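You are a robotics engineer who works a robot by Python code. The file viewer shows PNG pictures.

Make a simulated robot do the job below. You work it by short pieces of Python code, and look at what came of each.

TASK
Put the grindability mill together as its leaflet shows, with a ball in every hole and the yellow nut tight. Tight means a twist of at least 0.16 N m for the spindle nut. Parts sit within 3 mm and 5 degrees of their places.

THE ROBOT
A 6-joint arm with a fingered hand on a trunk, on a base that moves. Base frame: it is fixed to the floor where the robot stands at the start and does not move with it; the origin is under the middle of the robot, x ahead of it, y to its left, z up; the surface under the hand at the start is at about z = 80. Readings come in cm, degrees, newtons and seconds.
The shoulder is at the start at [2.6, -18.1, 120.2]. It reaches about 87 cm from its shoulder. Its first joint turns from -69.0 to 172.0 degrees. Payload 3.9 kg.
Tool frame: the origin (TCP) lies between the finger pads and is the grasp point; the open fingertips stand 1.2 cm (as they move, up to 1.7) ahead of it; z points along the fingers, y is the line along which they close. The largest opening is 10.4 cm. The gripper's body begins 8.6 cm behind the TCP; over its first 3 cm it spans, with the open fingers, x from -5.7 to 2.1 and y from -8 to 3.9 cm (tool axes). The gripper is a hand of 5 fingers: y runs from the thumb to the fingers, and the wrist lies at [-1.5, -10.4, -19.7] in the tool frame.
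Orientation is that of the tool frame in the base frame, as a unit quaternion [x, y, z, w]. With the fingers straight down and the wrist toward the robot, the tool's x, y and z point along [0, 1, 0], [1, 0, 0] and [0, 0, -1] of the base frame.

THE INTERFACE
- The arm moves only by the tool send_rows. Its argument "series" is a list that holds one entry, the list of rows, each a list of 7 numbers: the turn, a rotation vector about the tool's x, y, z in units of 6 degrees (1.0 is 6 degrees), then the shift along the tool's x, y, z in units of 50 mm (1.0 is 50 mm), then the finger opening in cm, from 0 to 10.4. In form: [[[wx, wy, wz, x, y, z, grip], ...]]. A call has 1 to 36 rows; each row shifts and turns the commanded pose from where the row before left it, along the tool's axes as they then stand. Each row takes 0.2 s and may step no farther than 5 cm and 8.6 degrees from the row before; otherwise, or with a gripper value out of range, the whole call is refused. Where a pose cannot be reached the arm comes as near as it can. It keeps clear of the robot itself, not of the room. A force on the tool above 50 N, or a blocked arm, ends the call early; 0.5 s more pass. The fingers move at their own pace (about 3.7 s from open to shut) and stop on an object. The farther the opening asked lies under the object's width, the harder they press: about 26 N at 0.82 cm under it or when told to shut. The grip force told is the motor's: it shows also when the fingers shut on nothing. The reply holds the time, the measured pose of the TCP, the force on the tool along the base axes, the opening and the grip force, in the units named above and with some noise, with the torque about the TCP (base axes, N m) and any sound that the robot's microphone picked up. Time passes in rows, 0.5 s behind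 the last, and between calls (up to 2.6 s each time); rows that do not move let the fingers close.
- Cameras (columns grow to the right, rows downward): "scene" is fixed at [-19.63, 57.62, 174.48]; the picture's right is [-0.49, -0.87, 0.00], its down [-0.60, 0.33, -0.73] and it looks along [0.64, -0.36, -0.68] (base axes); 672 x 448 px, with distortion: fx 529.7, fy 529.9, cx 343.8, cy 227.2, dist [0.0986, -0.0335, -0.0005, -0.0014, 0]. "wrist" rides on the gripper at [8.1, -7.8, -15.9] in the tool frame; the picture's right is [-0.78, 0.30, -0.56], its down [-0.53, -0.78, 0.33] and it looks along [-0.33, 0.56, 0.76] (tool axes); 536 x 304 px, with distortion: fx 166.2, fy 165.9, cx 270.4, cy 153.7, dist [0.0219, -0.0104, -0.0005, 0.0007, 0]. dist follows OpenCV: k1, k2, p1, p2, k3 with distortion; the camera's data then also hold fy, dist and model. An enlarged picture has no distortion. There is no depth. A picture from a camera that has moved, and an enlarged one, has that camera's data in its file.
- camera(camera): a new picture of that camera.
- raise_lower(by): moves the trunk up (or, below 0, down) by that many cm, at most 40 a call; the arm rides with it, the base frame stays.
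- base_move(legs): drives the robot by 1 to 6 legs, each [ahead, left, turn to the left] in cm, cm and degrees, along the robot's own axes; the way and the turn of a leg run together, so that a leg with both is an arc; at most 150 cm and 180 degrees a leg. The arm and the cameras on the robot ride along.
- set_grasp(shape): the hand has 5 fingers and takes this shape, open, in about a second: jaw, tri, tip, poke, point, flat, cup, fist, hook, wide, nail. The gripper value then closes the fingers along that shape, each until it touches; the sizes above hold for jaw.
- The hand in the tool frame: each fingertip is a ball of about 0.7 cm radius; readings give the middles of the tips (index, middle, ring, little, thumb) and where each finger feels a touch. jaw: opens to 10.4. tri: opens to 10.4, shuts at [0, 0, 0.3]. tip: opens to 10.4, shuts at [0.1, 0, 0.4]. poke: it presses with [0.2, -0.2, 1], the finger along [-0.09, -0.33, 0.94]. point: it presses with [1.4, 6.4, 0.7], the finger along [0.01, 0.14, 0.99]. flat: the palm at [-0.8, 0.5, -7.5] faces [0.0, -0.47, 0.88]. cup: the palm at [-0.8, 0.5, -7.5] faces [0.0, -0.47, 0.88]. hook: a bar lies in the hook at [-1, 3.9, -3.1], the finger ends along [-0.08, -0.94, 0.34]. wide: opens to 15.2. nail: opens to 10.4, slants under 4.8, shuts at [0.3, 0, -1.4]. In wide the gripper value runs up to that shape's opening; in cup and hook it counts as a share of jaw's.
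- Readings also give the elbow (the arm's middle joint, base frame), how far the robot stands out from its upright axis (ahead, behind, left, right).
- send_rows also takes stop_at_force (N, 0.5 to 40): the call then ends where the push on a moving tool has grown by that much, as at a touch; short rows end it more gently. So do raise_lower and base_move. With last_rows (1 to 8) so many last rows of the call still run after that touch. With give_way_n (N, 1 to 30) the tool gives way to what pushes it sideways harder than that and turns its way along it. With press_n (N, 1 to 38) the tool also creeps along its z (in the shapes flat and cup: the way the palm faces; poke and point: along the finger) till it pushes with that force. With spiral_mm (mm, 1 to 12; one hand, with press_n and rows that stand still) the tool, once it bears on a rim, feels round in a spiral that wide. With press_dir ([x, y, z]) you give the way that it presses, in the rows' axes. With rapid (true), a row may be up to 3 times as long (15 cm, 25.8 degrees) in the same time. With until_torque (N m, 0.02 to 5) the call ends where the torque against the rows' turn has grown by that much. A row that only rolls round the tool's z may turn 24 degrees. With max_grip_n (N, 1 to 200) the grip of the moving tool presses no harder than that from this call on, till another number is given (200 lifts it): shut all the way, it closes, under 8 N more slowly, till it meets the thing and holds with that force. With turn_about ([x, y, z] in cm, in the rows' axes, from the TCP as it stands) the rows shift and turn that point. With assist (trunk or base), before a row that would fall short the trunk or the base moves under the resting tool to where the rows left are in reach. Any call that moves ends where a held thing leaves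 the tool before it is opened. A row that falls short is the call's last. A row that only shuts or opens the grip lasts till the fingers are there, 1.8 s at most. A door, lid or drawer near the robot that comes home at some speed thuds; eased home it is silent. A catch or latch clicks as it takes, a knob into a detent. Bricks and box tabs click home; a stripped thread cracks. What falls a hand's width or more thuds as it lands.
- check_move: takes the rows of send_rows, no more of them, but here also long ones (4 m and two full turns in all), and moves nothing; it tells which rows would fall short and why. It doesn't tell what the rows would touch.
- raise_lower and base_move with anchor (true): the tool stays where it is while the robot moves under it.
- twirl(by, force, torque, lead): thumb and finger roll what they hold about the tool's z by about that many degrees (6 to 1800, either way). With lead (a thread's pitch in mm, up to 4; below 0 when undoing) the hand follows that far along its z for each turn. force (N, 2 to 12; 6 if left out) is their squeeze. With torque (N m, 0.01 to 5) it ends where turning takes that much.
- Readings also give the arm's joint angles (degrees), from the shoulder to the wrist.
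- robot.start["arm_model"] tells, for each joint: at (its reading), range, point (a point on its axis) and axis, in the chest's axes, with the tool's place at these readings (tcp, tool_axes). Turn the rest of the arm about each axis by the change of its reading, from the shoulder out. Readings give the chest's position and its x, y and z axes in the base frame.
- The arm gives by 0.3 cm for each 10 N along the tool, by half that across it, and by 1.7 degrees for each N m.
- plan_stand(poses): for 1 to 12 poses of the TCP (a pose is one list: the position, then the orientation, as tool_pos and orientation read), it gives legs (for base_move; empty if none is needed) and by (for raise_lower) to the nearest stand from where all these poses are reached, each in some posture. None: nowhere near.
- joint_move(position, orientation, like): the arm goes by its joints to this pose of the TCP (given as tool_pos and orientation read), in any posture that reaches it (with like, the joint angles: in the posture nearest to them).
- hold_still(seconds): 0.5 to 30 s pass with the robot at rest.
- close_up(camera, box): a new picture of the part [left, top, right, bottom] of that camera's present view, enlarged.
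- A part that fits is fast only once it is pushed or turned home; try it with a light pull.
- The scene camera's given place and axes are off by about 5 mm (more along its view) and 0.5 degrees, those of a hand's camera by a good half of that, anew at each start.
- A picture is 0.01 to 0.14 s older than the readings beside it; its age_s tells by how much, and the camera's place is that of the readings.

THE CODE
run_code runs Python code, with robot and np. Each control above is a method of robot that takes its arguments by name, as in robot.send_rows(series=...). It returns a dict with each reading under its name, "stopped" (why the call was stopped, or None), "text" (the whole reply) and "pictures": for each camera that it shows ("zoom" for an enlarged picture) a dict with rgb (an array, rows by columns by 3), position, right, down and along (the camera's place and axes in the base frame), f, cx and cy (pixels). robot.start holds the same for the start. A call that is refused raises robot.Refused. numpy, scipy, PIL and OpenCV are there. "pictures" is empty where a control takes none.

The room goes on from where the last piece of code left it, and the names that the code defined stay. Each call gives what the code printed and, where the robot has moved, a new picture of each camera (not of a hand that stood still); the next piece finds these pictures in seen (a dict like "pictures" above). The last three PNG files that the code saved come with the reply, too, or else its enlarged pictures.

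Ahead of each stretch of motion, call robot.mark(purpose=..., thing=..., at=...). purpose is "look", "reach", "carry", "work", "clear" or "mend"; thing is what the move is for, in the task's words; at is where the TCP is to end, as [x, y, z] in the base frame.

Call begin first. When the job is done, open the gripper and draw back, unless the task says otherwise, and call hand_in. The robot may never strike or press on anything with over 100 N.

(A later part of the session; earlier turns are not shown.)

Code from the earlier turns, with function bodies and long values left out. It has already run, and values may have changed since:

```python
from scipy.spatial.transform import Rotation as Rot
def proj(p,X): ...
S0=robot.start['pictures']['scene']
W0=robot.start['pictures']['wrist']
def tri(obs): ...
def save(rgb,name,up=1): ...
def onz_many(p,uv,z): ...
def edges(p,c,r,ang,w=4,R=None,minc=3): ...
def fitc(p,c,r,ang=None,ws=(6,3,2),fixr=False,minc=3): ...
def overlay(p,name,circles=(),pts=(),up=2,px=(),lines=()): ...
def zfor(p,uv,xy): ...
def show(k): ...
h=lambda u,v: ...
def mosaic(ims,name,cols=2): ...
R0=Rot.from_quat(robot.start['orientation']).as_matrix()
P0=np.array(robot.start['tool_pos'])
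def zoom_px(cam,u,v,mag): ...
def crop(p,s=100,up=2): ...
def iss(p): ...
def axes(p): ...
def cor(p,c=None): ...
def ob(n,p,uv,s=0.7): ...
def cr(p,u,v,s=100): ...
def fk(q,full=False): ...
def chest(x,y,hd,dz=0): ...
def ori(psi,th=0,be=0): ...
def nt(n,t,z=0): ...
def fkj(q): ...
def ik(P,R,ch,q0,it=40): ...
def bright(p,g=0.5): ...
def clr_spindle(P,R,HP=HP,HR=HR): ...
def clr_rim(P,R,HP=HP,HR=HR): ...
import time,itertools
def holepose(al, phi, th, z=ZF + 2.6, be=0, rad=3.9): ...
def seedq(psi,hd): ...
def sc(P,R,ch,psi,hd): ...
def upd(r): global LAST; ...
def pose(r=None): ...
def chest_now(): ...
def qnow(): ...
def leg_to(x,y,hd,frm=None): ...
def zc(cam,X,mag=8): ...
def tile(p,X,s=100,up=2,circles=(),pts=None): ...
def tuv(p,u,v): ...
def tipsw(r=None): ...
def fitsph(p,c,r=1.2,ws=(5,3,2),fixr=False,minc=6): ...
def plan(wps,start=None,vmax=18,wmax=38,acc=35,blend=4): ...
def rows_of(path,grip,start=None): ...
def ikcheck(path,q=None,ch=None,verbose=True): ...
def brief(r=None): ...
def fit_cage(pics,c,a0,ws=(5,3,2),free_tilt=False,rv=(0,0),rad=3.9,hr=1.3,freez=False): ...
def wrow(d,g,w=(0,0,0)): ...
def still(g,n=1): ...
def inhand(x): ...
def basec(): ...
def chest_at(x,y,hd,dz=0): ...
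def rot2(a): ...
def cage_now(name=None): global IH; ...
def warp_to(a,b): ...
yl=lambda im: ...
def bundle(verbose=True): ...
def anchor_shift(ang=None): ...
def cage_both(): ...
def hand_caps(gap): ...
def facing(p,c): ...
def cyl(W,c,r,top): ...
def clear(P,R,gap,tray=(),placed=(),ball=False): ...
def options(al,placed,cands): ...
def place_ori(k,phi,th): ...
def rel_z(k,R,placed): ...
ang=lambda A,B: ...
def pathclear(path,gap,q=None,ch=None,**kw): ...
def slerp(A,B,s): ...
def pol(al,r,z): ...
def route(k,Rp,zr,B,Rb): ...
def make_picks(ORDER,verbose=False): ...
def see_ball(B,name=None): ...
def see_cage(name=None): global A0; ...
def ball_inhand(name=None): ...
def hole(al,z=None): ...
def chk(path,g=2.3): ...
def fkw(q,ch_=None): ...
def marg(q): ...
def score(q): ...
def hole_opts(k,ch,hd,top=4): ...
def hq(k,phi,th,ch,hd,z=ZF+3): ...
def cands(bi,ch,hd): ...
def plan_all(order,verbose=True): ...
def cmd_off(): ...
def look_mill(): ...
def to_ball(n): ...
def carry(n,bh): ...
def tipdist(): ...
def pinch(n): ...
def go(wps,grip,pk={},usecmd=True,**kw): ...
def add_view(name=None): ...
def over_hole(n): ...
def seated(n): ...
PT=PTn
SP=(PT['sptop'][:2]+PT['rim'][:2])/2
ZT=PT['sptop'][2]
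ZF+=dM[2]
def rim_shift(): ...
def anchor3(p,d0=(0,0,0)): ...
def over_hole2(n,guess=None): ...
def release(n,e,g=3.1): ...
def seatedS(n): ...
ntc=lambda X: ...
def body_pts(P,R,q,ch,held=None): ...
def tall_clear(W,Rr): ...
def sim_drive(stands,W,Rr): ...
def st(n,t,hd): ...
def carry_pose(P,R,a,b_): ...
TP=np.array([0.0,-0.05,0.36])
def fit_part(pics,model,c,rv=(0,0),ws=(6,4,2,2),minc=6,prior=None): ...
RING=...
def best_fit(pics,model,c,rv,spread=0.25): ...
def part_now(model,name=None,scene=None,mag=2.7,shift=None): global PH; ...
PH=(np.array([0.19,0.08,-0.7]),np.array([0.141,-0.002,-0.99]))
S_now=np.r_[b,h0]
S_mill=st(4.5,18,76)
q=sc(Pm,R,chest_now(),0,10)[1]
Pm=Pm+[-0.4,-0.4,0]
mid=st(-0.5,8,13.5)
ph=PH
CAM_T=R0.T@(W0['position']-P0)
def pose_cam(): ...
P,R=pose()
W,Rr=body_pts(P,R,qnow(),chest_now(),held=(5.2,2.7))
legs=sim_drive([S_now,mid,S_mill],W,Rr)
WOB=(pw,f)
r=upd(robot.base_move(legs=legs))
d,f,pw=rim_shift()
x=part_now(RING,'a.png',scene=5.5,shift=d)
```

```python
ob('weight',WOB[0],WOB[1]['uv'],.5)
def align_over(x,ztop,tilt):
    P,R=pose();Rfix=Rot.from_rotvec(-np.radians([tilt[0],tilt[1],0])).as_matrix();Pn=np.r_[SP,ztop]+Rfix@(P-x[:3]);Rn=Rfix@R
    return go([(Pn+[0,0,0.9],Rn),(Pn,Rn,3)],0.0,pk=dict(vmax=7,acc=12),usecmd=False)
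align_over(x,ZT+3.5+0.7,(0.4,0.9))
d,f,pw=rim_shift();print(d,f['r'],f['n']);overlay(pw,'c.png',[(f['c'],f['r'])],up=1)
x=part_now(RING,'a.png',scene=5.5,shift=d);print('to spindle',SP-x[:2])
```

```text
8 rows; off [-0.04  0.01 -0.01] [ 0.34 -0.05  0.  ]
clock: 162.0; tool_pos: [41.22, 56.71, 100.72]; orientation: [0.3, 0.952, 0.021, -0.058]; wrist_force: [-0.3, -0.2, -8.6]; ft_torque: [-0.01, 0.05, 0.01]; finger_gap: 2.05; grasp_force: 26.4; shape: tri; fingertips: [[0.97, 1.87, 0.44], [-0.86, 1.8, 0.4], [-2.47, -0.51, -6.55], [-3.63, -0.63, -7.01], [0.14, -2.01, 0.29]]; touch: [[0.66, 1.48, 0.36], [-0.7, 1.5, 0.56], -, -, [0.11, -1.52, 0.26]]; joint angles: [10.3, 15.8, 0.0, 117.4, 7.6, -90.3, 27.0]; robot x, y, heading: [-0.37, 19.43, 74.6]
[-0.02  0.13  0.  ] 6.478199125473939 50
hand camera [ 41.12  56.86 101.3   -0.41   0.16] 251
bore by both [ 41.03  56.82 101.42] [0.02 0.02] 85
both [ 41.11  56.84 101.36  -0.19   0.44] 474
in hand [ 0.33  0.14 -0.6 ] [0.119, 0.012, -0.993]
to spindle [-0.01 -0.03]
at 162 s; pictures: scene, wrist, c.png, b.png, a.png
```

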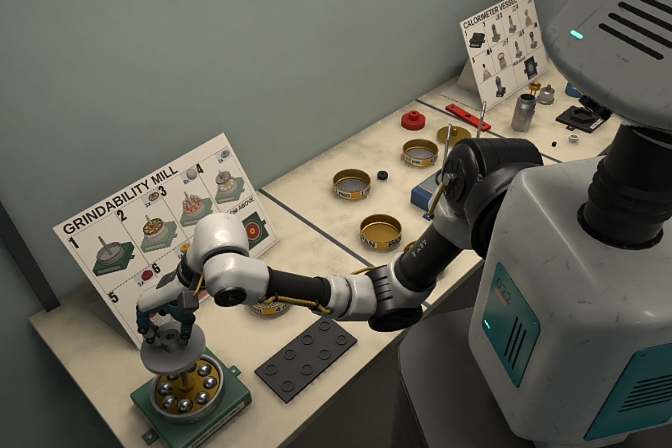

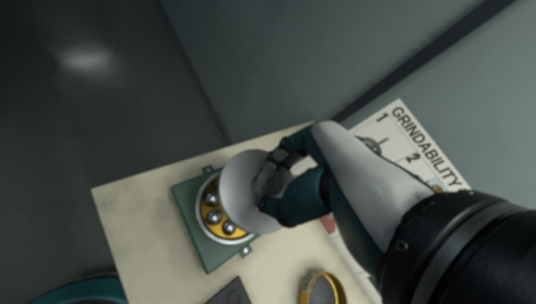

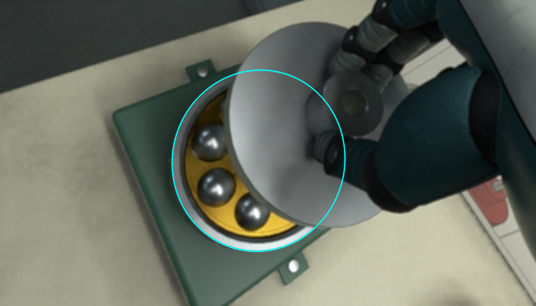

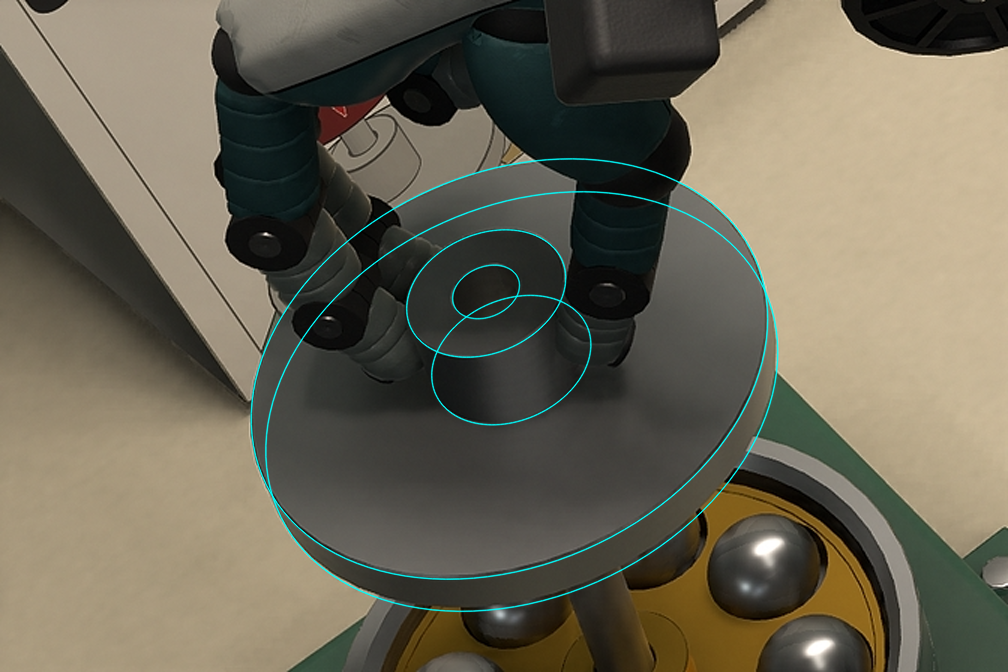

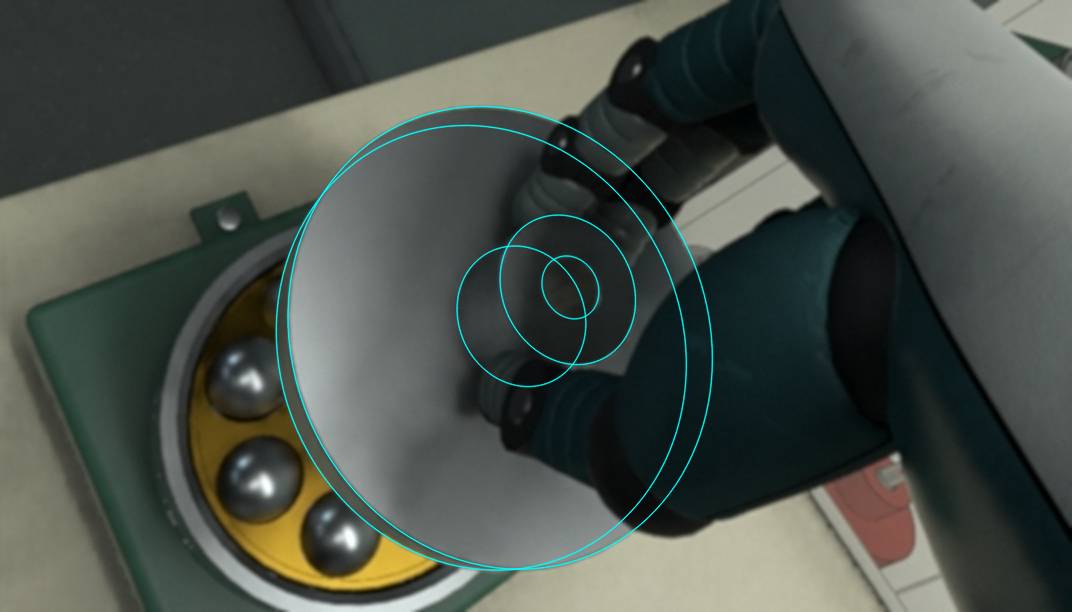

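```python
P,R=pose();D=101.38-(ZF+2.5+3.47)
r=go([(P-[0,0,3.3],R,1.2),(P-[0,0,D-0.7],R,2.5)],0.0,pk=dict(acc=12,blend=0.2),usecmd=False,stop_at_force=6)
if r['stopped'] is None:
    r=upd(robot.send_rows(series=[[wrow([0,0,-0.13],0)]*8+still(0,2)],stop_at_force=6));brief()
d,f,pw=rim_shift();print(d,f['r'],f['n'])
x=part_now(RING,'a.png',scene=5,shift=d);print('to spindle',SP-x[:2])
```

```text
28 rows; off [ 0.14  0.17 -0.03] [ 0.  0. -0.]
clock: 168.0; tool_pos: [41.36, 56.88, 90.95]; orientation: [0.3, 0.952, 0.021, -0.058]; wrist_force: [0.0, 0.5, -7.2]; ft_torque: [-0.02, -0.01, -0.02]; finger_gap: 2.01; grasp_force: 25.8; shape: tri; fingertips: [[1.01, 1.83, 0.38], [-0.98, 1.74, 0.44], [-2.47, -0.51, -6.55], [-3.63, -0.63, -7.01], [0.09, -1.93, 0.27]]; touch: [[0.74, 1.52, 0.39], [-0.84, 1.39, 0.37], -, -, [0.05, -1.35, 0.29]]; joint angles: [3.8, 12.5, 0.0, 106.1, 4.2, -72.6, 25.4]; robot x, y, heading: [-0.37, 19.43, 74.6]
clock: 170.2; tool_pos: [41.15, 56.81, 90.3]; orientation: [0.3, 0.952, 0.021, -0.058]; wrist_force: [0.4, -0.7, -5.5]; ft_torque: [0.04, -0.03, 0.01]; finger_gap: 2.01; grasp_force: 25.5; shape: tri; fingertips: [[1.01, 1.83, 0.38], [-0.98, 1.74, 0.44], [-2.47, -0.51, -6.55], [-3.63, -0.63, -7.01], [0.09, -1.93, 0.27]]; touch: [[0.78, 1.41, 0.31], [-0.79, 1.38, 0.48], -, -, [0.1, -1.52, 0.35]]; joint angles: [3.5, 12.3, 0.0, 105.1, 4.0, -71.3, 25.4]; robot x, y, heading: [-0.37, 19.43, 74.6]; stopped in row 9: the force on the tool changed by as much as was asked; the commanded pose now lies on the row's line, as far along as the tool got
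[-0.12  0.03  0.  ] 6.427147638282778 63
hand camera [41.16 56.85 90.77 -0.19 -0.41] 237
bore by both [41.01 56.81 91.02] [0.01 0.01] 57
both [41.11 56.82 90.9  -0.22 -1.04] 467
in hand [ 0.23 -0.06 -0.58] [0.14, -0.002, -0.99]
to spindle [ 0.   -0.01]
at 170 s; pictures: scene, wrist, b.png, a.png
```

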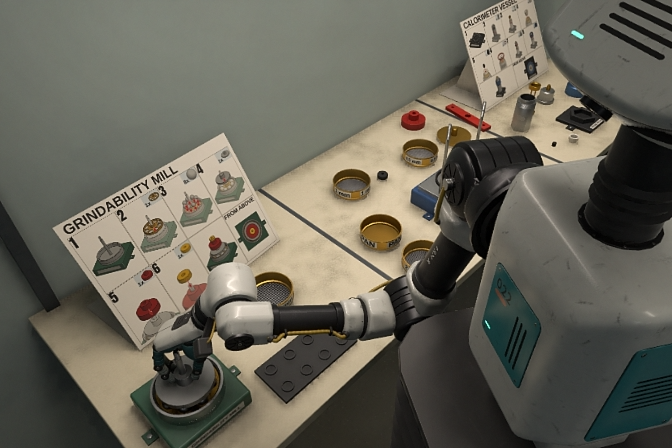

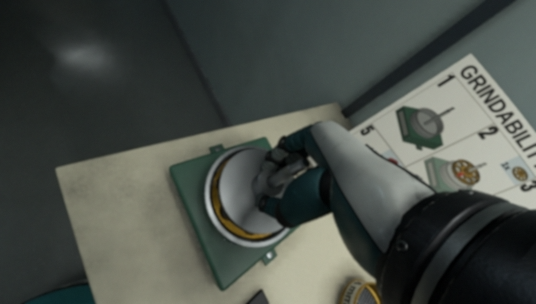

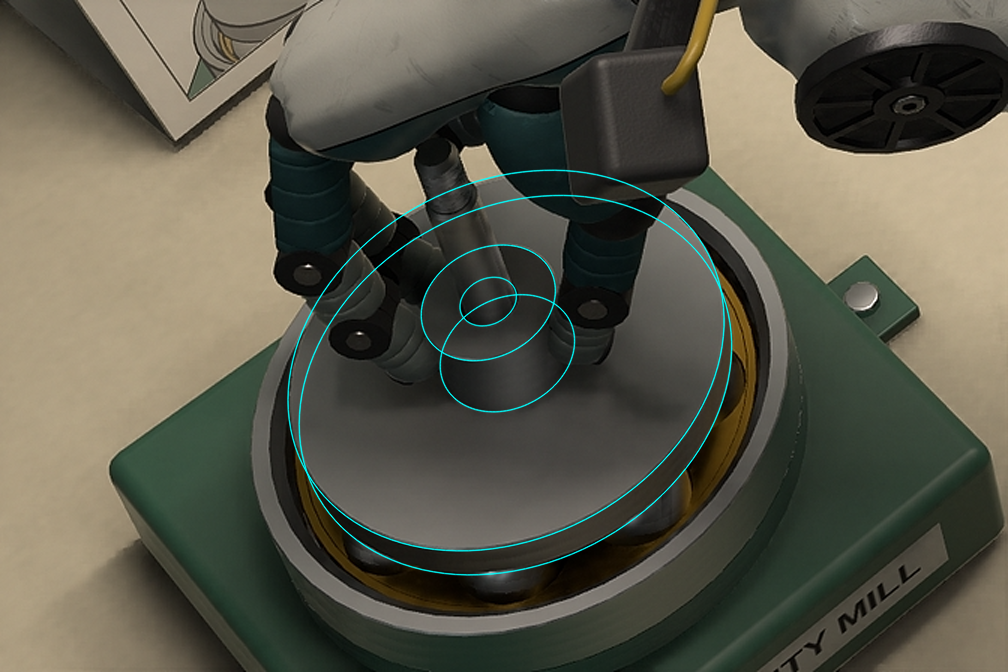

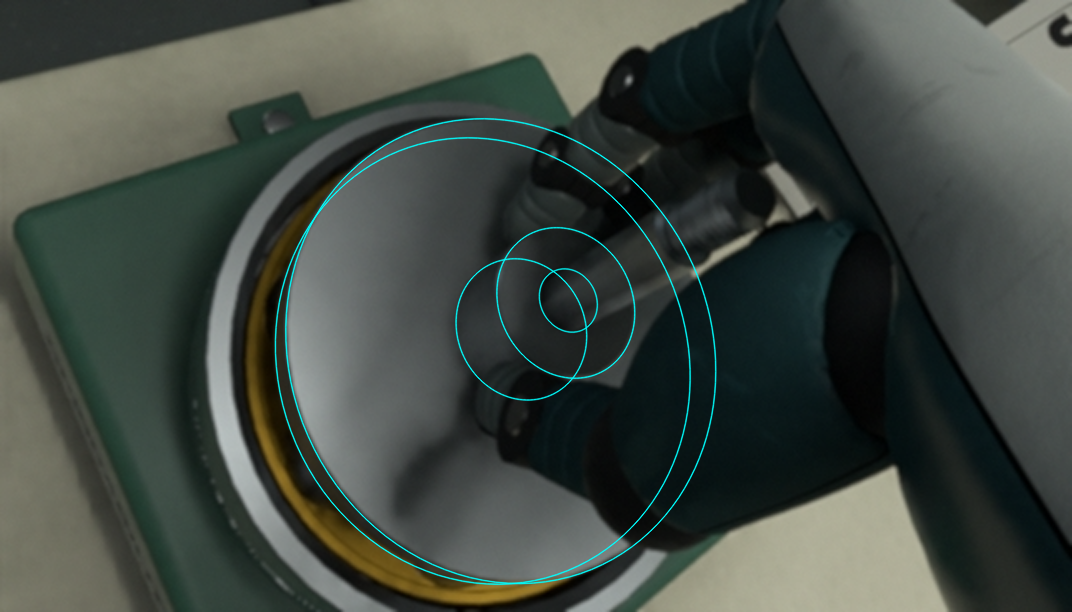

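```python
PTn=bundle(['rim','sptop','nut','weight']);WG=PTn['weight'].copy()
out=[]
for n0,t0,hd2,dz in itertools.product([8,11,13],[-48,-55,-62,-69],[25,35,45,55,65,75],[0,-10]):
    S_=st(n0,t0,hd2);c2=chest_at(*S_,dz)
    for psi,be in itertools.product((0,12,24),(0,)):
        R_=ori(psi,0,be);P_=WG-[0,0,0.6];q,e,_=ik(P_,R_,c2,[35,0.8*(hd2-15),40,20,-45,20])
        if e>0.05: continue
        q2,e2,_=ik(P_+[-3,-1,8],R_,c2,q);W,Rr=body_pts(P_,R_,q,c2)
        out.append((round(min(score(q),score(q2))),n0,t0,hd2,dz,psi,np.round(q).astype(int).tolist(),tall_clear(W,Rr)[:3].tolist()))
for dz in (0,-10):
    for n0 in (8,11,13):
        for o in sorted([o for o in out if o[4]==dz and o[1]==n0 and min(o[7])>4],reverse=True)[:5]: print(o)
```

```text
S [ 0.42 -0.09  0.25  0.28 -0.18 -0.15] [0.06 0.06 0.05 0.12 0.13 0.09]
W [-0.1  -0.2   0.12 -0.01 -0.03  0.07] [0.07 0.06 0.05 0.04 0.05 0.07] cost 22.07552426789319
pose 0 [ 27.47  44.89 109.81] [-0.04  0.02 -0.01  0.04  0.07 -0.01]
pose 1 [ 37.57  54.43 119.19] [ 0.01  0.    0.02 -0.   -0.04  0.01]
pose 2 [ 40.03  48.28 105.4 ] [0.   0.02 0.   0.07 0.03 0.04]
pose 3 [ 42.29  50.51 105.77] [-0.03 -0.03 -0.   -0.08  0.   -0.07]
pose 4 [ 43.18  52.12 105.35] [-0.   -0.02  0.   -0.05 -0.   -0.01]
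pose 5 [ 44.15  18.57 119.27] [-0.01 -0.03  0.07 -0.05  0.01  0.05]
pose 6 [ 44.83  36.56 128.28] [ 0.04  0.06  0.    0.04 -0.08 -0.06]
pose 7 [ 51.47  -6.49 128.42] [ 0.01 -0.02 -0.04  0.08 -0.04  0.03]
pose 8 [ 53.21  17.82 102.87] [ 0.   -0.04 -0.05 -0.07  0.01  0.02]
pose 9 [ 58.64 -58.15 110.01] [-0.01  0.   -0.    0.    0.03 -0.01]
pose 10 [ 59.49 -56.01 120.04] [ 0.02  0.01  0.02  0.02 -0.02 -0.  ]
nut [42.92 11.13 81.78] [0.04 0.04 0.08] -1[0. 0.] 7[-0.  0.] 5[-0.1 -0.1]
rim [41.12 56.81 87.03] [0.05 0.04 0.09] 6[-0.3  0. ] -1[-0.3 -0. ] 1[ 0.1 -0. ] 2[ 0.1 -0.1] 4[-0.1 -0. ] 3[-0.1  0.2] 0[0.  0.3]
sptop [41.12 56.81 97.06] [0.05 0.04 0.08] 6[0.1 0.1] -1[0.1 0.1] 2[0.  0.1] 3[ 0.  -0.2] 0[ 0.  -0.2]
weight [103.88 -37.42  84.2 ] [0.11 0.1  0.11] 5[ 0.2 -0.1] -1[-0.   0.1] 10[ 0. -0.]
(23, 8, -55, 75, 0, 12, [13, 48, 41, 25, -38, 42], [23.2, 9.6, 18.1])
(22, 8, -62, 75, 0, 24, [21, 44, 39, 26, -38, 26], [25.5, 12.1, 16.4])
(21, 8, -55, 75, 0, 0, [17, 45, 38, 14, -43, 57], [21.5, 7.8, 19.3])
(20, 8, -48, 75, 0, 0, [10, 51, 37, 25, -38, 53], [19.9, 6.0, 21.0])
(20, 8, -55, 75, 0, 24, [12, 50, 41, 39, -35, 22], [24.6, 10.9, 17.6])
(34, 11, -55, 75, 0, 0, [3, 48, 55, 16, -49, 67], [23.4, 10.6, 16.4])
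(33, 11, -62, 75, 0, 0, [14, 41, 50, 6, -53, 66], [23.5, 11.0, 15.4])
(32, 11, -62, 75, 0, 12, [10, 43, 54, 14, -47, 54], [25.2, 12.8, 14.1])
(29, 11, -55, 65, 0, 12, [21, 38, 46, 13, -44, 39], [23.5, 10.0, 17.1])
(29, 11, -69, 75, 0, 24, [19, 38, 49, 14, -44, 38], [27.0, 14.6, 12.7])
(42, 13, -62, 75, 0, 0, [8, 41, 59, 7, -57, 70], [24.0, 12.1, 13.8])
(38, 13, -69, 75, 0, 12, [16, 36, 55, 5, -53, 57], [25.4, 13.7, 12.1])
(36, 13, -55, 65, 0, 0, [17, 36, 53, 4, -52, 58], [22.6, 9.5, 16.7])
(35, 13, -62, 75, 0, 12, [4, 44, 62, 14, -50, 59], [25.5, 13.7, 12.8])
(34, 13, -62, 65, 0, 12, [22, 31, 51, 3, -49, 45], [24.6, 11.8, 14.5])
(44, 8, -62, 75, -10, 0, [16, 49, 61, 15, -66, 61], [23.6, 11.6, 11.4])
(43, 8, -69, 75, -10, 24, [21, 46, 60, 21, -58, 36], [26.9, 14.9, 8.6])
(41, 8, -62, 75, -10, 12, [11, 53, 64, 23, -59, 52], [25.3, 13.3, 10.2])
(40, 8, -69, 75, -10, 12, [25, 43, 57, 12, -62, 48], [25.1, 13.1, 9.6])
(39, 8, -55, 65, -10, 24, [23, 47, 57, 30, -54, 22], [25.6, 12.2, 12.9])
(44, 11, -62, 65, -10, 0, [27, 35, 61, 1, -69, 54], [23.2, 10.8, 11.3])
(43, 11, -62, 65, -10, 12, [24, 38, 65, 10, -65, 43], [24.9, 12.6, 9.8])
(43, 11, -69, 65, -10, 24, [31, 32, 60, 9, -62, 29], [26.7, 14.4, 8.4])
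(42, 11, -48, 55, -10, 12, [27, 40, 59, 18, -59, 28], [22.6, 8.9, 15.4])
(42, 11, -55, 55, -10, 24, [32, 34, 59, 19, -59, 16], [25.2, 11.7, 12.8])
(46, 13, -62, 55, -10, 24, [32, 26, 63, 9, -63, 21], [26.1, 13.0, 10.2])
(45, 13, -55, 55, -10, 0, [30, 29, 63, 0, -68, 46], [22.2, 9.1, 13.8])
(45, 13, -69, 65, -10, 12, [29, 29, 65, 0, -68, 44], [25.1, 13.2, 7.7])
(43, 13, -55, 55, -10, 12, [27, 32, 66, 9, -64, 34], [23.9, 10.8, 12.3])
(43, 13, -62, 55, -10, 12, [34, 24, 60, -1, -65, 35], [24.3, 11.2, 11.5])
at 170 s; pictures: none, as the robot has not moved
```

```python
PT=PTn;SP=(PT['sptop'][:2]+PT['rim'][:2])/2
b,h0=basec();S_now=np.r_[b,h0];S_w=st(10,-62,h0);cw=chest_at(*S_w);P,R=pose();Rw=ori(20,0)
def path_tall(path,q,ch,held=None):
    m=[]
    for P_,R_ in path:
        q=ik(P_,R_,ch,q)[0];m.append(tall_clear(*body_pts(P_,R_,q,ch,held)))
    return np.min(m,0)
for dn,dt,z,psi in [(56,6,114,32),(56,2,115,28),(60,2,115,28),(53,8,115,35)]:
    Ptr=np.r_[b,z]+nt(dn,dt);Rtr=ori(psi,0)
    path=plan([(P+[0,0,11],R),(Ptr,Rtr)]);print('---',dn,dt,z,path_tall(path[6:],qnow(),chest_now()));q=ikcheck(path)[2][-1];print(chk(path)[:100])
    W,Rr=body_pts(Ptr,Rtr,q,chest_now(),held=(4,3.6));sim_drive([S_now,S_w],W,Rr)
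    P2,R2=carry_pose(Ptr,Rtr,S_now,S_w);path=plan([(WG+nt(-3,0,13),Rw),(WG+[0,0,5],Rw)],start=(P2,R2));ikcheck(path,q,cw);print(path_tall(path,q,cw,(4,3.6)))
```

```text
--- 56 6 114 [28.  41.4 79.9 12.  15.  17.2]
12 rows; ik err 9.28 margins [ 62.  13.   4. 118.   0.  96.] max step [ 8. 20.  5. 11. 11. 18.] end [   7.   59.  140.   46. -115.   76.] low link 102
would fall short: row 9, 10, 11, 12 (row 9: the arm can't take that pose from this posture; short by
legs [[-65.7, -46.4, 0.0]] clear [ 4.9  5.2 20.5 20.9 21.8 15.4] base n 5.3..10.0
13 rows; ik err 10.07 margins [ 36.  53.   5. 118.   0.  90.] max step [21. 20. 11.  9. 28. 22.] end [  5.  51.  64.  25. -51.  46.] low link 105
[17.2  7.8 15.6 93.1 89.2 99. ]
--- 56 2 115 [27.4 40.3 79.2 11.8 14.6 17.4]
13 rows; ik err 13.28 margins [ 54.  13.   1. 108.   0.  85.] max step [14. 30.  5. 12. 23. 26.] end [   7.   65.  143.   56. -115.   87.] low link 102
would fall short: row 8, 9, 10, 11, 12, 13 (row 8: the arm can't take that pose from this posture; s
legs [[-65.7, -46.4, 0.0]] clear [ 5.4  6.  23.  24.6 24.7 16. ] base n 5.3..10.0
13 rows; ik err 14.76 margins [ 36.  53.   1. 108.   0.  85.] max step [22. 20. 10.  7. 24. 22.] end [  5.  51.  64.  25. -51.  46.] low link 105
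[17.8  8.1 15.6 94.1 90.2 99. ]
--- 60 2 115 [27.6 40.6 79.5 11.2 13.9 13.4]
14 rows; ik err 12.42 margins [ 58.  13.   8. 108.   0.  89.] max step [ 7. 16.  4.  9.  8. 14.] end [   6.   69.  136.   56. -115.   83.] low link 102
would fall short: row 9, 10, 11, 12, 13, 14 (row 9: the arm can't take that pose from this posture; 
legs [[-65.7, -46.4, 0.0]] clear [ 8.5  9.3 24.8 25.6 25.5 12. ] base n 5.3..10.0
12 rows; ik err 14.18 margins [ 39.  53.   8. 109.   0.  89.] max step [18. 17.  9.  7. 18. 18.] end [  5.  51.  64.  25. -51.  46.] low link 105
[18.5  8.7 15.6 94.6 90.9 99. ]
--- 53 8 115 [28.8 41.4 80.3 11.  15.  19.9]
12 rows; ik err 7.25 margins [ 57.  13.   0. 113.  13.  86.] max step [12. 31.  5. 16. 13. 26.] end [   0.   75.  144.   51. -100.   86.] low link 102
would fall short: row 9, 10, 11, 12 (row 9: the arm can't take that pose from this posture; short by
legs [[-65.7, -46.4, 0.0]] clear [ 4.2  4.5 27.6 19.7 21.7 18.9] base n 5.3..10.0
14 rows; ik err 11.37 margins [ 36.  53.   0. 113.  15.  87.] max step [21. 20. 10.  7. 14. 22.] end [  5.  51.  64.  25. -51.  46.] low link 105
[15.9  5.3 15.6 93.7 89.  99. ]
at 170 s; pictures: scene, wrist
```

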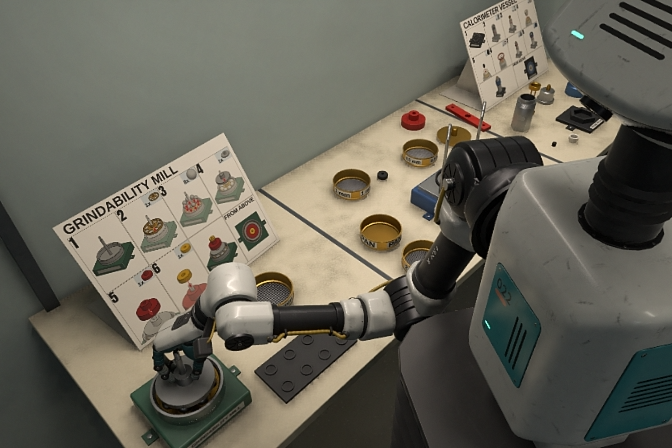

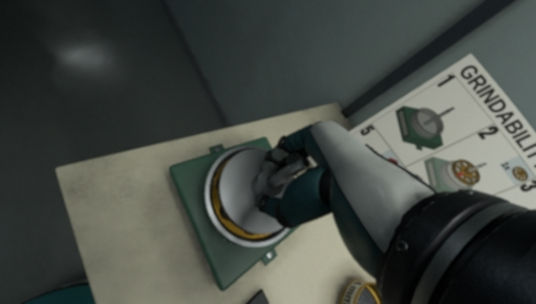

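```python
lt=tri([(cor(S0),223,133),(cor(W0),0,0)]) if 0 else None
print('leaf point',ntc(PT['leaf']))
for dn,dt,z,psi in [(68,4,110,25),(70,0,109,20),(68,8,111,28),(66,6,112,30),(72,0,108,20)]:
    Ptr=np.r_[b,z]+nt(dn,dt);Rtr=ori(psi,0)
    path=plan([(P+[0,0,11],R),(Ptr,Rtr)]);print('---',dn,dt,z,path_tall(path[6:],qnow(),chest_now()));q=ikcheck(path)[2][-1];print(chk(path)[:100])
    W,Rr=body_pts(Ptr,Rtr,q,chest_now(),held=(4,3.6));sim_drive([S_now,S_w],W,Rr)
    P2,R2=carry_pose(Ptr,Rtr,S_now,S_w);path=plan([(WG+nt(-2,0,14),Rw),(WG+[0,0,5],Rw)],start=(P2,R2));ikcheck(path,q,cw);print(path_tall(path,q,cw,(4,3.6)))
```

```text
leaf point [80.5  8.4 86.1]
--- 68 4 110 [28.2 41.6 80.2 10.4 12.3  3.6]
14 rows; ik err 6.87 margins [ 50.  13.  23. 114.  23.  91.] max step [13. 23.  4.  9. 14. 18.] end [ -8.  82. 116.  50. -79.  77.] low link 102
would fall short: row 10, 11, 12, 13 (row 10: the arm can't take that pose from this posture; short 
legs [[-65.7, -46.4, 0.0]] clear [13.2 13.8 30.  25.4 23.4  2.1] base n 5.3..10.0
10 rows; ik err 6.91 margins [ 35.  53.  29. 114.  37.  85.] max step [16. 12.  8.  6. 19. 11.] end [  5.  51.  64.  25. -51.  46.] low link 105
[21.7 12.2 15.6 96.5 92.8 99. ]
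--- 70 0 109 [27.2 40.3 79.1 10.5 11.9  1.2]
15 rows; ik err 7.43 margins [ 58.  13.  23. 126.  17. 103.] max step [ 8. 16.  4.  7.  8. 13.] end [  7.  62. 105.  35. -98.  62.] low link 102
would fall short: row 10, 11, 12, 13, 14 (row 10: the arm can't take that pose from this posture; sh
legs [[-65.7, -46.4, 0.0]] clear [ 6.6  6.3 21.7 27.2 26.3 -0. ] base n 5.3..10.0
9 rows; ik err 14.92 margins [  0.  35.  37. 116.  18.   6.] max step [36. 31.  9. 15. 37. 28.] end [-66. 112.  63.  -2.  -5. 166.] low link 110
[20.  11.6 19.5 94.6 90.9 99. ]
--- 68 8 111 [29.1 42.  81.  10.5 13.   4. ]
13 rows; ik err 0.61 margins [ 62.  13.  25. 122.  22. 101.] max step [ 6. 13.  4.  7.  7.  9.] end [ -1.  76. 112.  42. -81.  69.] low link 102
would fall short: row 11, 12 (row 11: the arm can't take that pose from this posture; short by 1.6 c
legs [[-65.7, -46.4, 0.0]] clear [12.7 12.6 27.8 23.1 22.   2.3] base n 5.3..10.0
11 rows; ik err 14.92 margins [  0.  35.  33. 121.  34.   6.] max step [18. 10.  8. 14. 15. 23.] end [-66. 112.  63.  -2.  -5. 166.] low link 110
[21.5 12.8 19.3 93.7 90.3 99. ]
--- 66 6 112 [28.  41.1 79.9 11.4 13.6  6.4]
13 rows; ik err 6.46 margins [ 61.  13.  21. 119.  22. 104.] max step [ 9. 18.  4.  9.  9. 14.] end [  4.  69. 119.  45. -92.  66.] low link 102
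would fall short: row 9, 10, 11, 12, 13 (row 9: the arm can't take that pose from this posture; shor
legs [[-65.7, -46.4, 0.0]] clear [ 9.6  9.3 24.6 23.7 22.8  4.7] base n 5.3..10.0
11 rows; ik err 7.29 margins [ 48.  53.  26. 119.  24. 101.] max step [11. 11.  8.  6. 14. 11.] end [  5.  51.  64.  25. -51.  46.] low link 105
[20.1 11.2 15.6 94.9 91.4 99. ]
--- 72 0 108 [27.4 40.6 79.3 10.5 11.7 -1.1]
15 rows; ik err 8.12 margins [ 58.  13.  24. 122.  24. 103.] max step [ 7. 13.  4.  6.  7. 11.] end [  1.  68. 107.  42. -86.  66.] low link 102
would fall short: row 10, 11, 12, 13, 14 (row 10: the arm can't take that pose from this posture; sh
legs [[-65.7, -46.4, 0.0]] clear [ 8.9  8.7 23.9 27.4 26.9 -2.4] base n 5.3..10.0
9 rows; ik err 7.96 margins [ 52.  53.  38. 122.  31. 106.] max step [ 9. 10.  7.  5. 13.  9.] end [  5.  51.  64.  25. -51.  46.] low link 105
[21.  12.2 15.6 95.7 91.9 99. ]
at 170 s; pictures: scene, wrist
```

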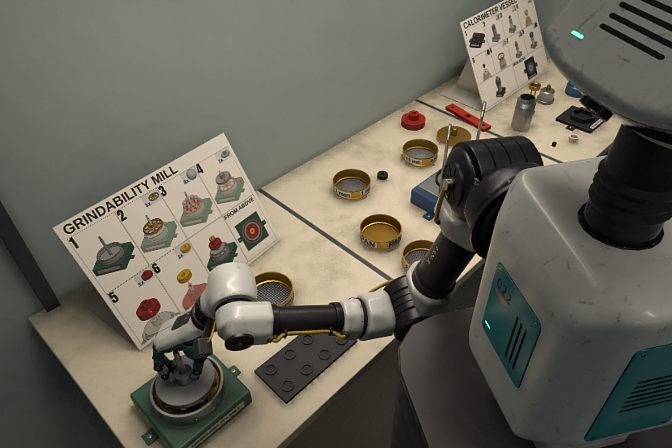

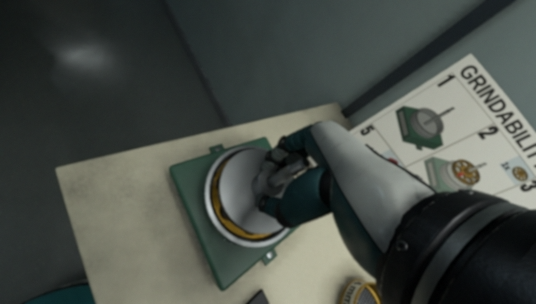

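```python
def relpose(a,l,z,ps,S_): return np.r_[S_[:2]+rot2(S_[2])@[a,l],z],ori(S_[2]+ps,0)
for a,l,z,ps in [(54,-30,114,-20),(56,-34,114,-22),(58,-30,114,-20),(52,-38,114,-25),(50,-30,114,-20)]:
    P_,R_=relpose(a,l,z,ps,S_now);print(a,l,ntc(P_),np.round(ik(P_,R_,chest_now(),[30,20,105,10,-100,25])[0]),ik(P_,R_,chest_now(),[30,20,105,10,-100,25])[1])
for n0,t0,hd2 in [(13,-60,52),(13,-60,58),(12,-62,60),(13,-66,60),(12,-64,64),(13,-70,66)]:
    S_=st(n0,t0,hd2);c2=chest_at(*S_)
    for psi in (15,25):
        q,e,_=ik(WG-[0,0,.6],ori(psi,0),c2,[25,30,45,10,-45,30]);print(n0,t0,hd2,psi,np.round(q),round(e,2),tall_clear(*body_pts(WG,ori(psi,0),q,c2))[:3])
```

```text
54 -30 [ 59.1  48.4 114. ] [  39.    8.  104.   -5. -108.   14.] 2.3825897665543016e-05
56 -34 [ 63.6  48.  114. ] [  41.   14.   98.    0. -104.   17.] 3.3709965434638455e-05
58 -30 [ 61.2  51.8 114. ] [  44.    6.   94.   -6. -102.   14.] 0.0003287284261649253
52 -38 [ 64.9  42.5 114. ] [  35.   24.  106.    9. -106.   23.] 0.0019382424609699523
50 -30 [ 57.  45. 114.] [  34.    9.  114.   -3. -113.   15.] 0.00028045824795013723
13 -60 52 15 [ 40.  19.  32.  -4. -41.  31.] 0.0 [23.4  9.8 18. ]
13 -60 52 25 [ 40.  21.  34.   7. -40.  14.] 0.0 [24.8 11.  17.3]
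13 -60 58 15 [ 31.  26.  44.   2. -46.  34.] 0.0 [24.1 10.8 16.2]
13 -60 58 25 [ 30.  28.  46.  12. -44.  20.] 0.0 [25.6 12.1 15.5]
12 -62 60 15 [ 33.  26.  39.   1. -44.  36.] 0.0 [24.2 10.9 16.4]
12 -62 60 25 [ 32.  28.  41.  11. -42.  20.] 0.0 [25.6 12.2 15.7]
13 -66 60 15 [ 35.  22.  39.  -5. -45.  39.] 0.0 [24.8 11.7 15.4]
13 -66 60 25 [ 33.  24.  42.   5. -44.  25.] 0.0 [26.2 13.  14.6]
12 -64 64 15 [ 29.  29.  43.   2. -46.  40.] 0.01 [24.8 11.7 15.2]
12 -64 64 25 [ 28.  31.  45.  12. -44.  25.] 0.0 [26.2 13.  14.5]
13 -70 66 15 [ 31.  25.  42.  -4. -48.  45.] 0.0 [25.4 12.9 13.9]
13 -70 66 25 [ 30.  27.  45.   5. -45.  31.] 0.0 [26.8 14.3 13.1]
at 170 s; pictures: none, as the robot has not moved
```

```python
for (a,l,z,ps),sw in [((54,-36,114.5,-25),(12.5,-66,60)),((54,-34,115,-25),(12.5,-68,61)),((56,-38,115,-25),(12,-66,61))]:
    S_w=st(*sw);cw=chest_at(*S_w);Ptr,Rtr=relpose(a,l,z,ps,S_now);Rw=ori(24,0)
    path=plan([(P+[0,0,11],R),(Ptr,Rtr)]);print('---',path_tall(path[6:],qnow(),chest_now()));q=ikcheck(path)[2][-1];print(chk(path)[:100])
    W,Rr=body_pts(Ptr,Rtr,q,chest_now(),held=(4,3.6));sim_drive([S_now,S_w],W,Rr)
    P2,R2=carry_pose(Ptr,Rtr,S_now,S_w);path=plan([(WG+nt(-2,0,14),Rw),(WG+[0,0,5],Rw)],start=(P2,R2));ikcheck(path,q,cw);print(path_tall(path,q,cw,(4,3.6)))
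```

```text
--- [ 50.3  63.6 101.2  11.3  17.2  15.1]
10 rows; ik err 0.01 margins [ 70.  13.  28. 156.   9. 145.] max step [6. 1. 4. 2. 6. 2.] end [  39.   18.  102.    3. -106.   20.] low link 102
every row is in reach
legs [[-61.0, -59.0, -14.7]] clear [ 2.   1.8 20.9 14.4 19.7  5.5] base n 5.5..12.8
12 rows; ik err 0.00 margins [ 93.  34.  42. 154.  10. 143.] max step [3. 3. 7. 2. 6. 2.] end [ 31.  26.  55.   7. -55.  26.] low link 105
[23.9 12.6 15.4 96.4 91.7 99. ]
--- [ 51.4  64.7 102.2  11.5  17.5  17. ]
10 rows; ik err 0.01 margins [ 70.  13.  28. 157.   7. 145.] max step [7. 1. 4. 2. 6. 2.] end [  40.   14.  103.   -1. -108.   19.] low link 102
every row is in reach
legs [[-63.0, -59.7, -13.7]] clear [ 3.1  2.6 21.6 14.5 20.2  7.5] base n 5.5..12.7
12 rows; ik err 0.00 margins [ 94.  30.  42. 156.   8. 143.] max step [3. 3. 8. 2. 6. 2.] end [ 32.  25.  54.   5. -55.  27.] low link 105
[22.5 12.5 15.2 95.7 91.  99. ]
--- [ 49.4  62.8 100.    9.9  15.9  12.5]
11 rows; ik err 0.01 margins [ 70.  13.  28. 156.  12. 145.] max step [6. 1. 5. 1. 6. 2.] end [  42.   19.   96.    4. -103.   19.] low link 102
every row is in reach
legs [[-61.8, -58.1, -13.7]] clear [ 2.2  1.9 22.  15.9 20.3  3.5] base n 5.5..12.3
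12 rows; ik err 0.00 margins [ 93.  36.  49. 152.  13. 143.] max step [3. 3. 7. 2. 6. 2.] end [ 31.  28.  54.   8. -55.  26.] low link 105
[23.9 12.6 15.6 95.9 91.2 99. ]
at 170 s; pictures: scene, wrist
```

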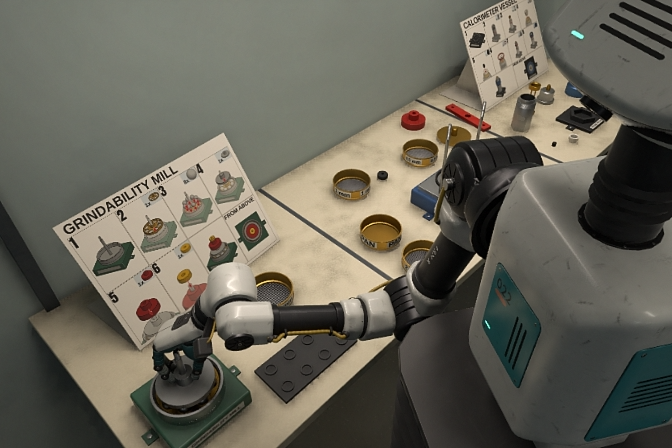

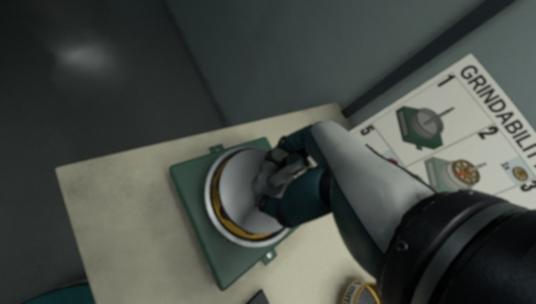

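```python
S_w=st(12.5,-68,61);S_m=st(4.5,-57,63);Ptr,Rtr=relpose(55,-34,116,-25,S_now)
W1=[(P+[0,0,11],R),(Ptr,Rtr)];path=plan(W1);q=ikcheck(path)[2][-1]
W,Rr=body_pts(Ptr,Rtr,q,chest_now(),held=(4,3.6));sim_drive([S_now,S_m,S_w],W,Rr)
robot.mark(purpose='clear',thing='top ring',at=Ptr.tolist())
r=upd(robot.send_rows(series=[[wrow([0,0,-0.1],0)]+still(5.2,1)]));brief()
assert tipdist()>5.8
go(W1,5.2)
ps=zc('scene',np.r_[SP,90],5.5);x,C,m=best_fit([ps],RING[1:],np.r_[SP,90.95],(0,0),0.05);print(x,m,zfor(ps,proj(ps,x[:3])[0],SP));save(ps['rgb'],'a.png',1.5)
```

```text
11 rows; ik err 0.01 margins [ 70.  13.  28. 157.   7. 146.] max step [6. 1. 4. 2. 6. 2.] end [  42.   13.  100.   -2. -108.   18.] low link 102
legs [[-60.2, -45.5, -11.7], [-2.3, -13.4, -2.0]] clear [ 8.1  9.2 22.7 15.6 21.  11.9] base n 4.5..12.5
clock: 172.0; tool_pos: [41.07, 56.69, 90.06]; orientation: [0.3, 0.952, 0.021, -0.059]; wrist_force: [-0.8, 0.8, -0.5]; ft_torque: [0.0, 0.02, 0.0]; finger_gap: 5.24; grasp_force: 0.1; shape: tri; fingertips: [[0.92, 3.38, 0.38], [-0.87, 3.3, 0.4], [-2.48, -0.6, -5.66], [-3.66, -0.78, -6.26], [-0.01, -3.4, 0.24]]; joint angles: [3.4, 12.2, 0.0, 104.8, 3.9, -71.0, 25.4]; robot x, y, heading: [-0.37, 19.43, 74.6]
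11 rows; off [-0.17  0.07 -0.02] [ 0.07 -0.15  0.2 ]
clock: 174.6; tool_pos: [46.96, 63.14, 115.98]; orientation: [0.343, 0.939, 0.001, 0.001]; wrist_force: [-0.4, -1.0, 0.1]; ft_torque: [-0.03, 0.0, -0.01]; finger_gap: 5.23; grasp_force: 0.0; shape: tri; fingertips: [[0.92, 3.38, 0.38], [-0.77, 3.35, 0.37], [-2.44, -0.7, -5.51], [-3.59, -0.79, -6.22], [-0.01, -3.4, 0.24]]; joint angles: [42.1, 12.9, 0.0, 100.7, -2.2, -107.9, 17.7]; robot x, y, heading: [-0.37, 19.43, 74.6]
[41.46 56.78 90.43 -0.34  0.24] 246 (np.float64(90.90481625248721), np.float64(0.02914677839504742))
at 175 s; pictures: scene, wrist, a.png
```

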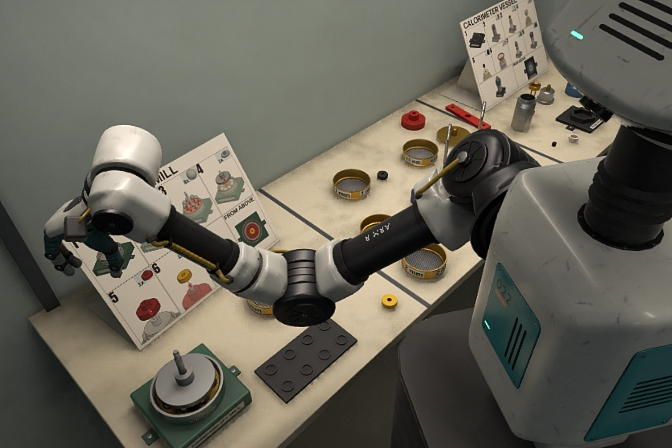

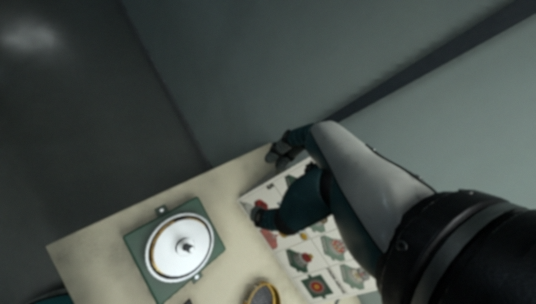

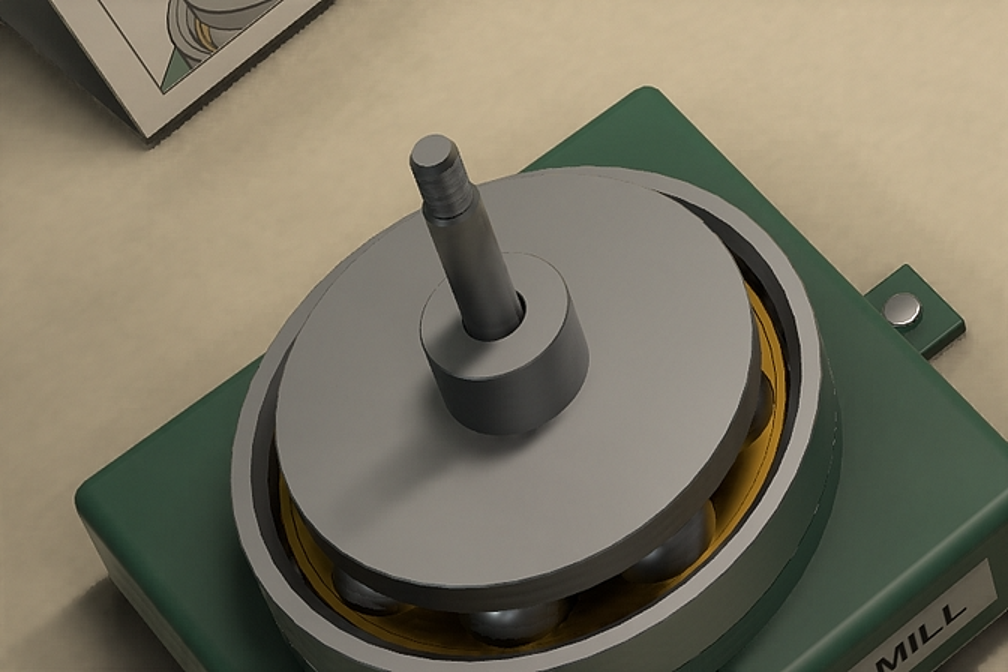

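```python
b,h0=basec();S_now=np.r_[b,h0];P,R=pose();W,Rr=body_pts(P,R,qnow(),chest_now());legs=sim_drive([S_now,S_m,S_w],W,Rr)
robot.mark(purpose='reach',thing='red weight',at=[WG[0],WG[1],83.5])
r=upd(robot.base_move(legs=legs));brief();b,h0=basec();print(ntc(np.r_[b,0]),h0)
WEIGHT=[(0,0.66,None),(-0.03,1.68,None),(-2.0,1.7,np.arange(-70,71,5.)),(-2.03,3.98,np.arange(0,360,3.)),(-4.15,3.98,np.arange(-70,71,3.))]
pw=zc('wrist',WG,4);overlay(pw,'a.png',[(WG+[0,0,m[0]],m[1]) for m in WEIGHT])
Rw=ori(24,0);path=plan([(WG+nt(-2,0,14),Rw),(WG+[0,0,4],Rw),(WG+[0,0,-0.7],Rw)]);ikcheck(path);print(chk(path),path_tall(path,qnow(),chest_now()))
```

```text
legs [[-60.2, -45.6, -11.7], [-2.3, -13.4, -2.0]] clear [ 8.6  9.4 22.7 17.9 21.  12. ] base n 4.5..12.5
clock: 181.7; tool_pos: [88.09, -29.47, 115.86]; orientation: [0.453, 0.891, 0.002, 0.001]; wrist_force: [0.2, -0.1, 0.7]; ft_torque: [0.0, 0.04, 0.02]; finger_gap: 5.23; grasp_force: 0.0; shape: tri; fingertips: [[0.92, 3.38, 0.38], [-0.77, 3.35, 0.37], [-2.44, -0.7, -5.51], [-3.59, -0.79, -6.22], [-0.01, -3.4, 0.24]]; joint angles: [42.0, 12.9, 0.0, 100.8, -2.2, -107.8, 17.8]; robot x, y, heading: [31.28, -60.86, 60.8]
[ 13.  -67.3   0. ] 60.843556136661675
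14 rows; ik err 0.00 margins [ 93.  30.  39. 155.   8. 142.] max step [3. 3. 9. 2. 7. 2.] end [ 34.  23.  41.   3. -43.  27.] low link 99
every row is in reach [23.2 11.8 14.5 95.5 92.4 99. ]
at 182 s; pictures: scene, wrist, a.png
```

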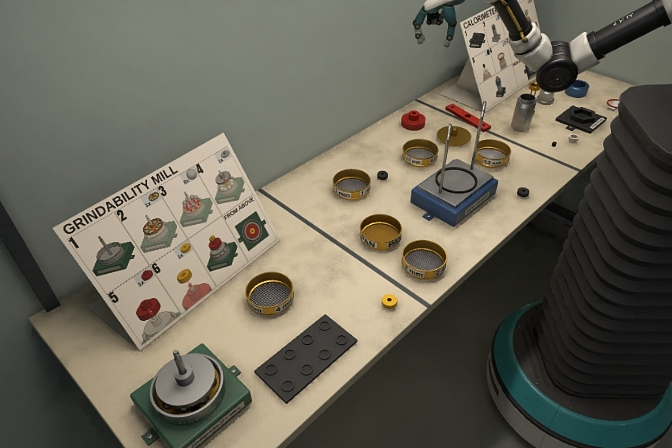

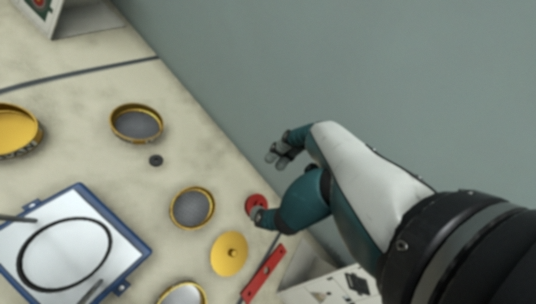

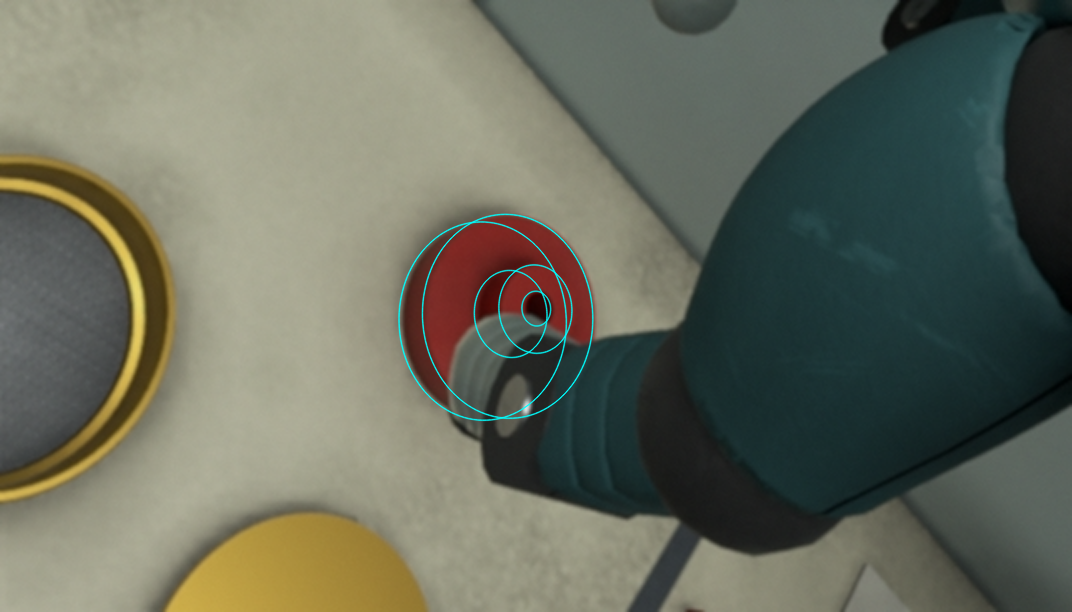

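```python
Pg=np.r_[WG[:2],83.1]-Rw@TP
r=go([(WG+nt(-2,0,14),Rw),(Pg+[0,0,4],Rw),(Pg+[0,0,0.7],Rw,5)],5.2,pk=dict(acc=25))
def hub_off(model,c,zg):
    pw=zc('wrist',c-[0,0,1.5],3);f=fitc(pw,c,model[0][1],ws=(10,5,3));x,C,m=best_fit([pw],model,f['c'],(0,0));R=pose()[1];Pc=pose_cam()
    print('part',x,m,'on plane',f['c'],'tool by camera',Pc);overlay(pw,'a.png',C,tipsw()[[0,1,4]]);return f['c'],x,Pc
c,x,Pc=hub_off(WEIGHT,WG,83.1);d=np.r_[c[:2],83.1]-Rw@TP-Pc;print(d)
ps=zc('scene',WG,10);overlay(ps,'b.png',pts=tipsw()[[0,1,4]],up=1.5)
```

```text
17 rows; off [-0.03 -0.08  0.1 ] [ 0.03 -0.16 -0.08]
clock: 186.0; tool_pos: [103.9, -37.48, 84.26]; orientation: [0.545, 0.838, 0.001, 0.001]; wrist_force: [0.3, -0.4, -0.2]; ft_torque: [0.02, 0.01, -0.02]; finger_gap: 5.23; grasp_force: 0.0; shape: tri; fingertips: [[0.92, 3.38, 0.38], [-0.77, 3.35, 0.37], [-2.44, -0.7, -5.51], [-3.59, -0.79, -6.22], [-0.01, -3.4, 0.24]]; joint angles: [32.6, 23.8, 0.0, 44.6, 3.2, -45.9, 28.1]; robot x, y, heading: [31.28, -60.86, 60.9]
part [103.81 -37.36  84.18  -0.28   0.09] 315 on plane [103.79 -37.36  84.2 ] tool by camera [103.97 -37.2   84.25]
[-0.14 -0.14 -0.79]
at 186 s; pictures: scene, wrist, a.png, b.png
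```

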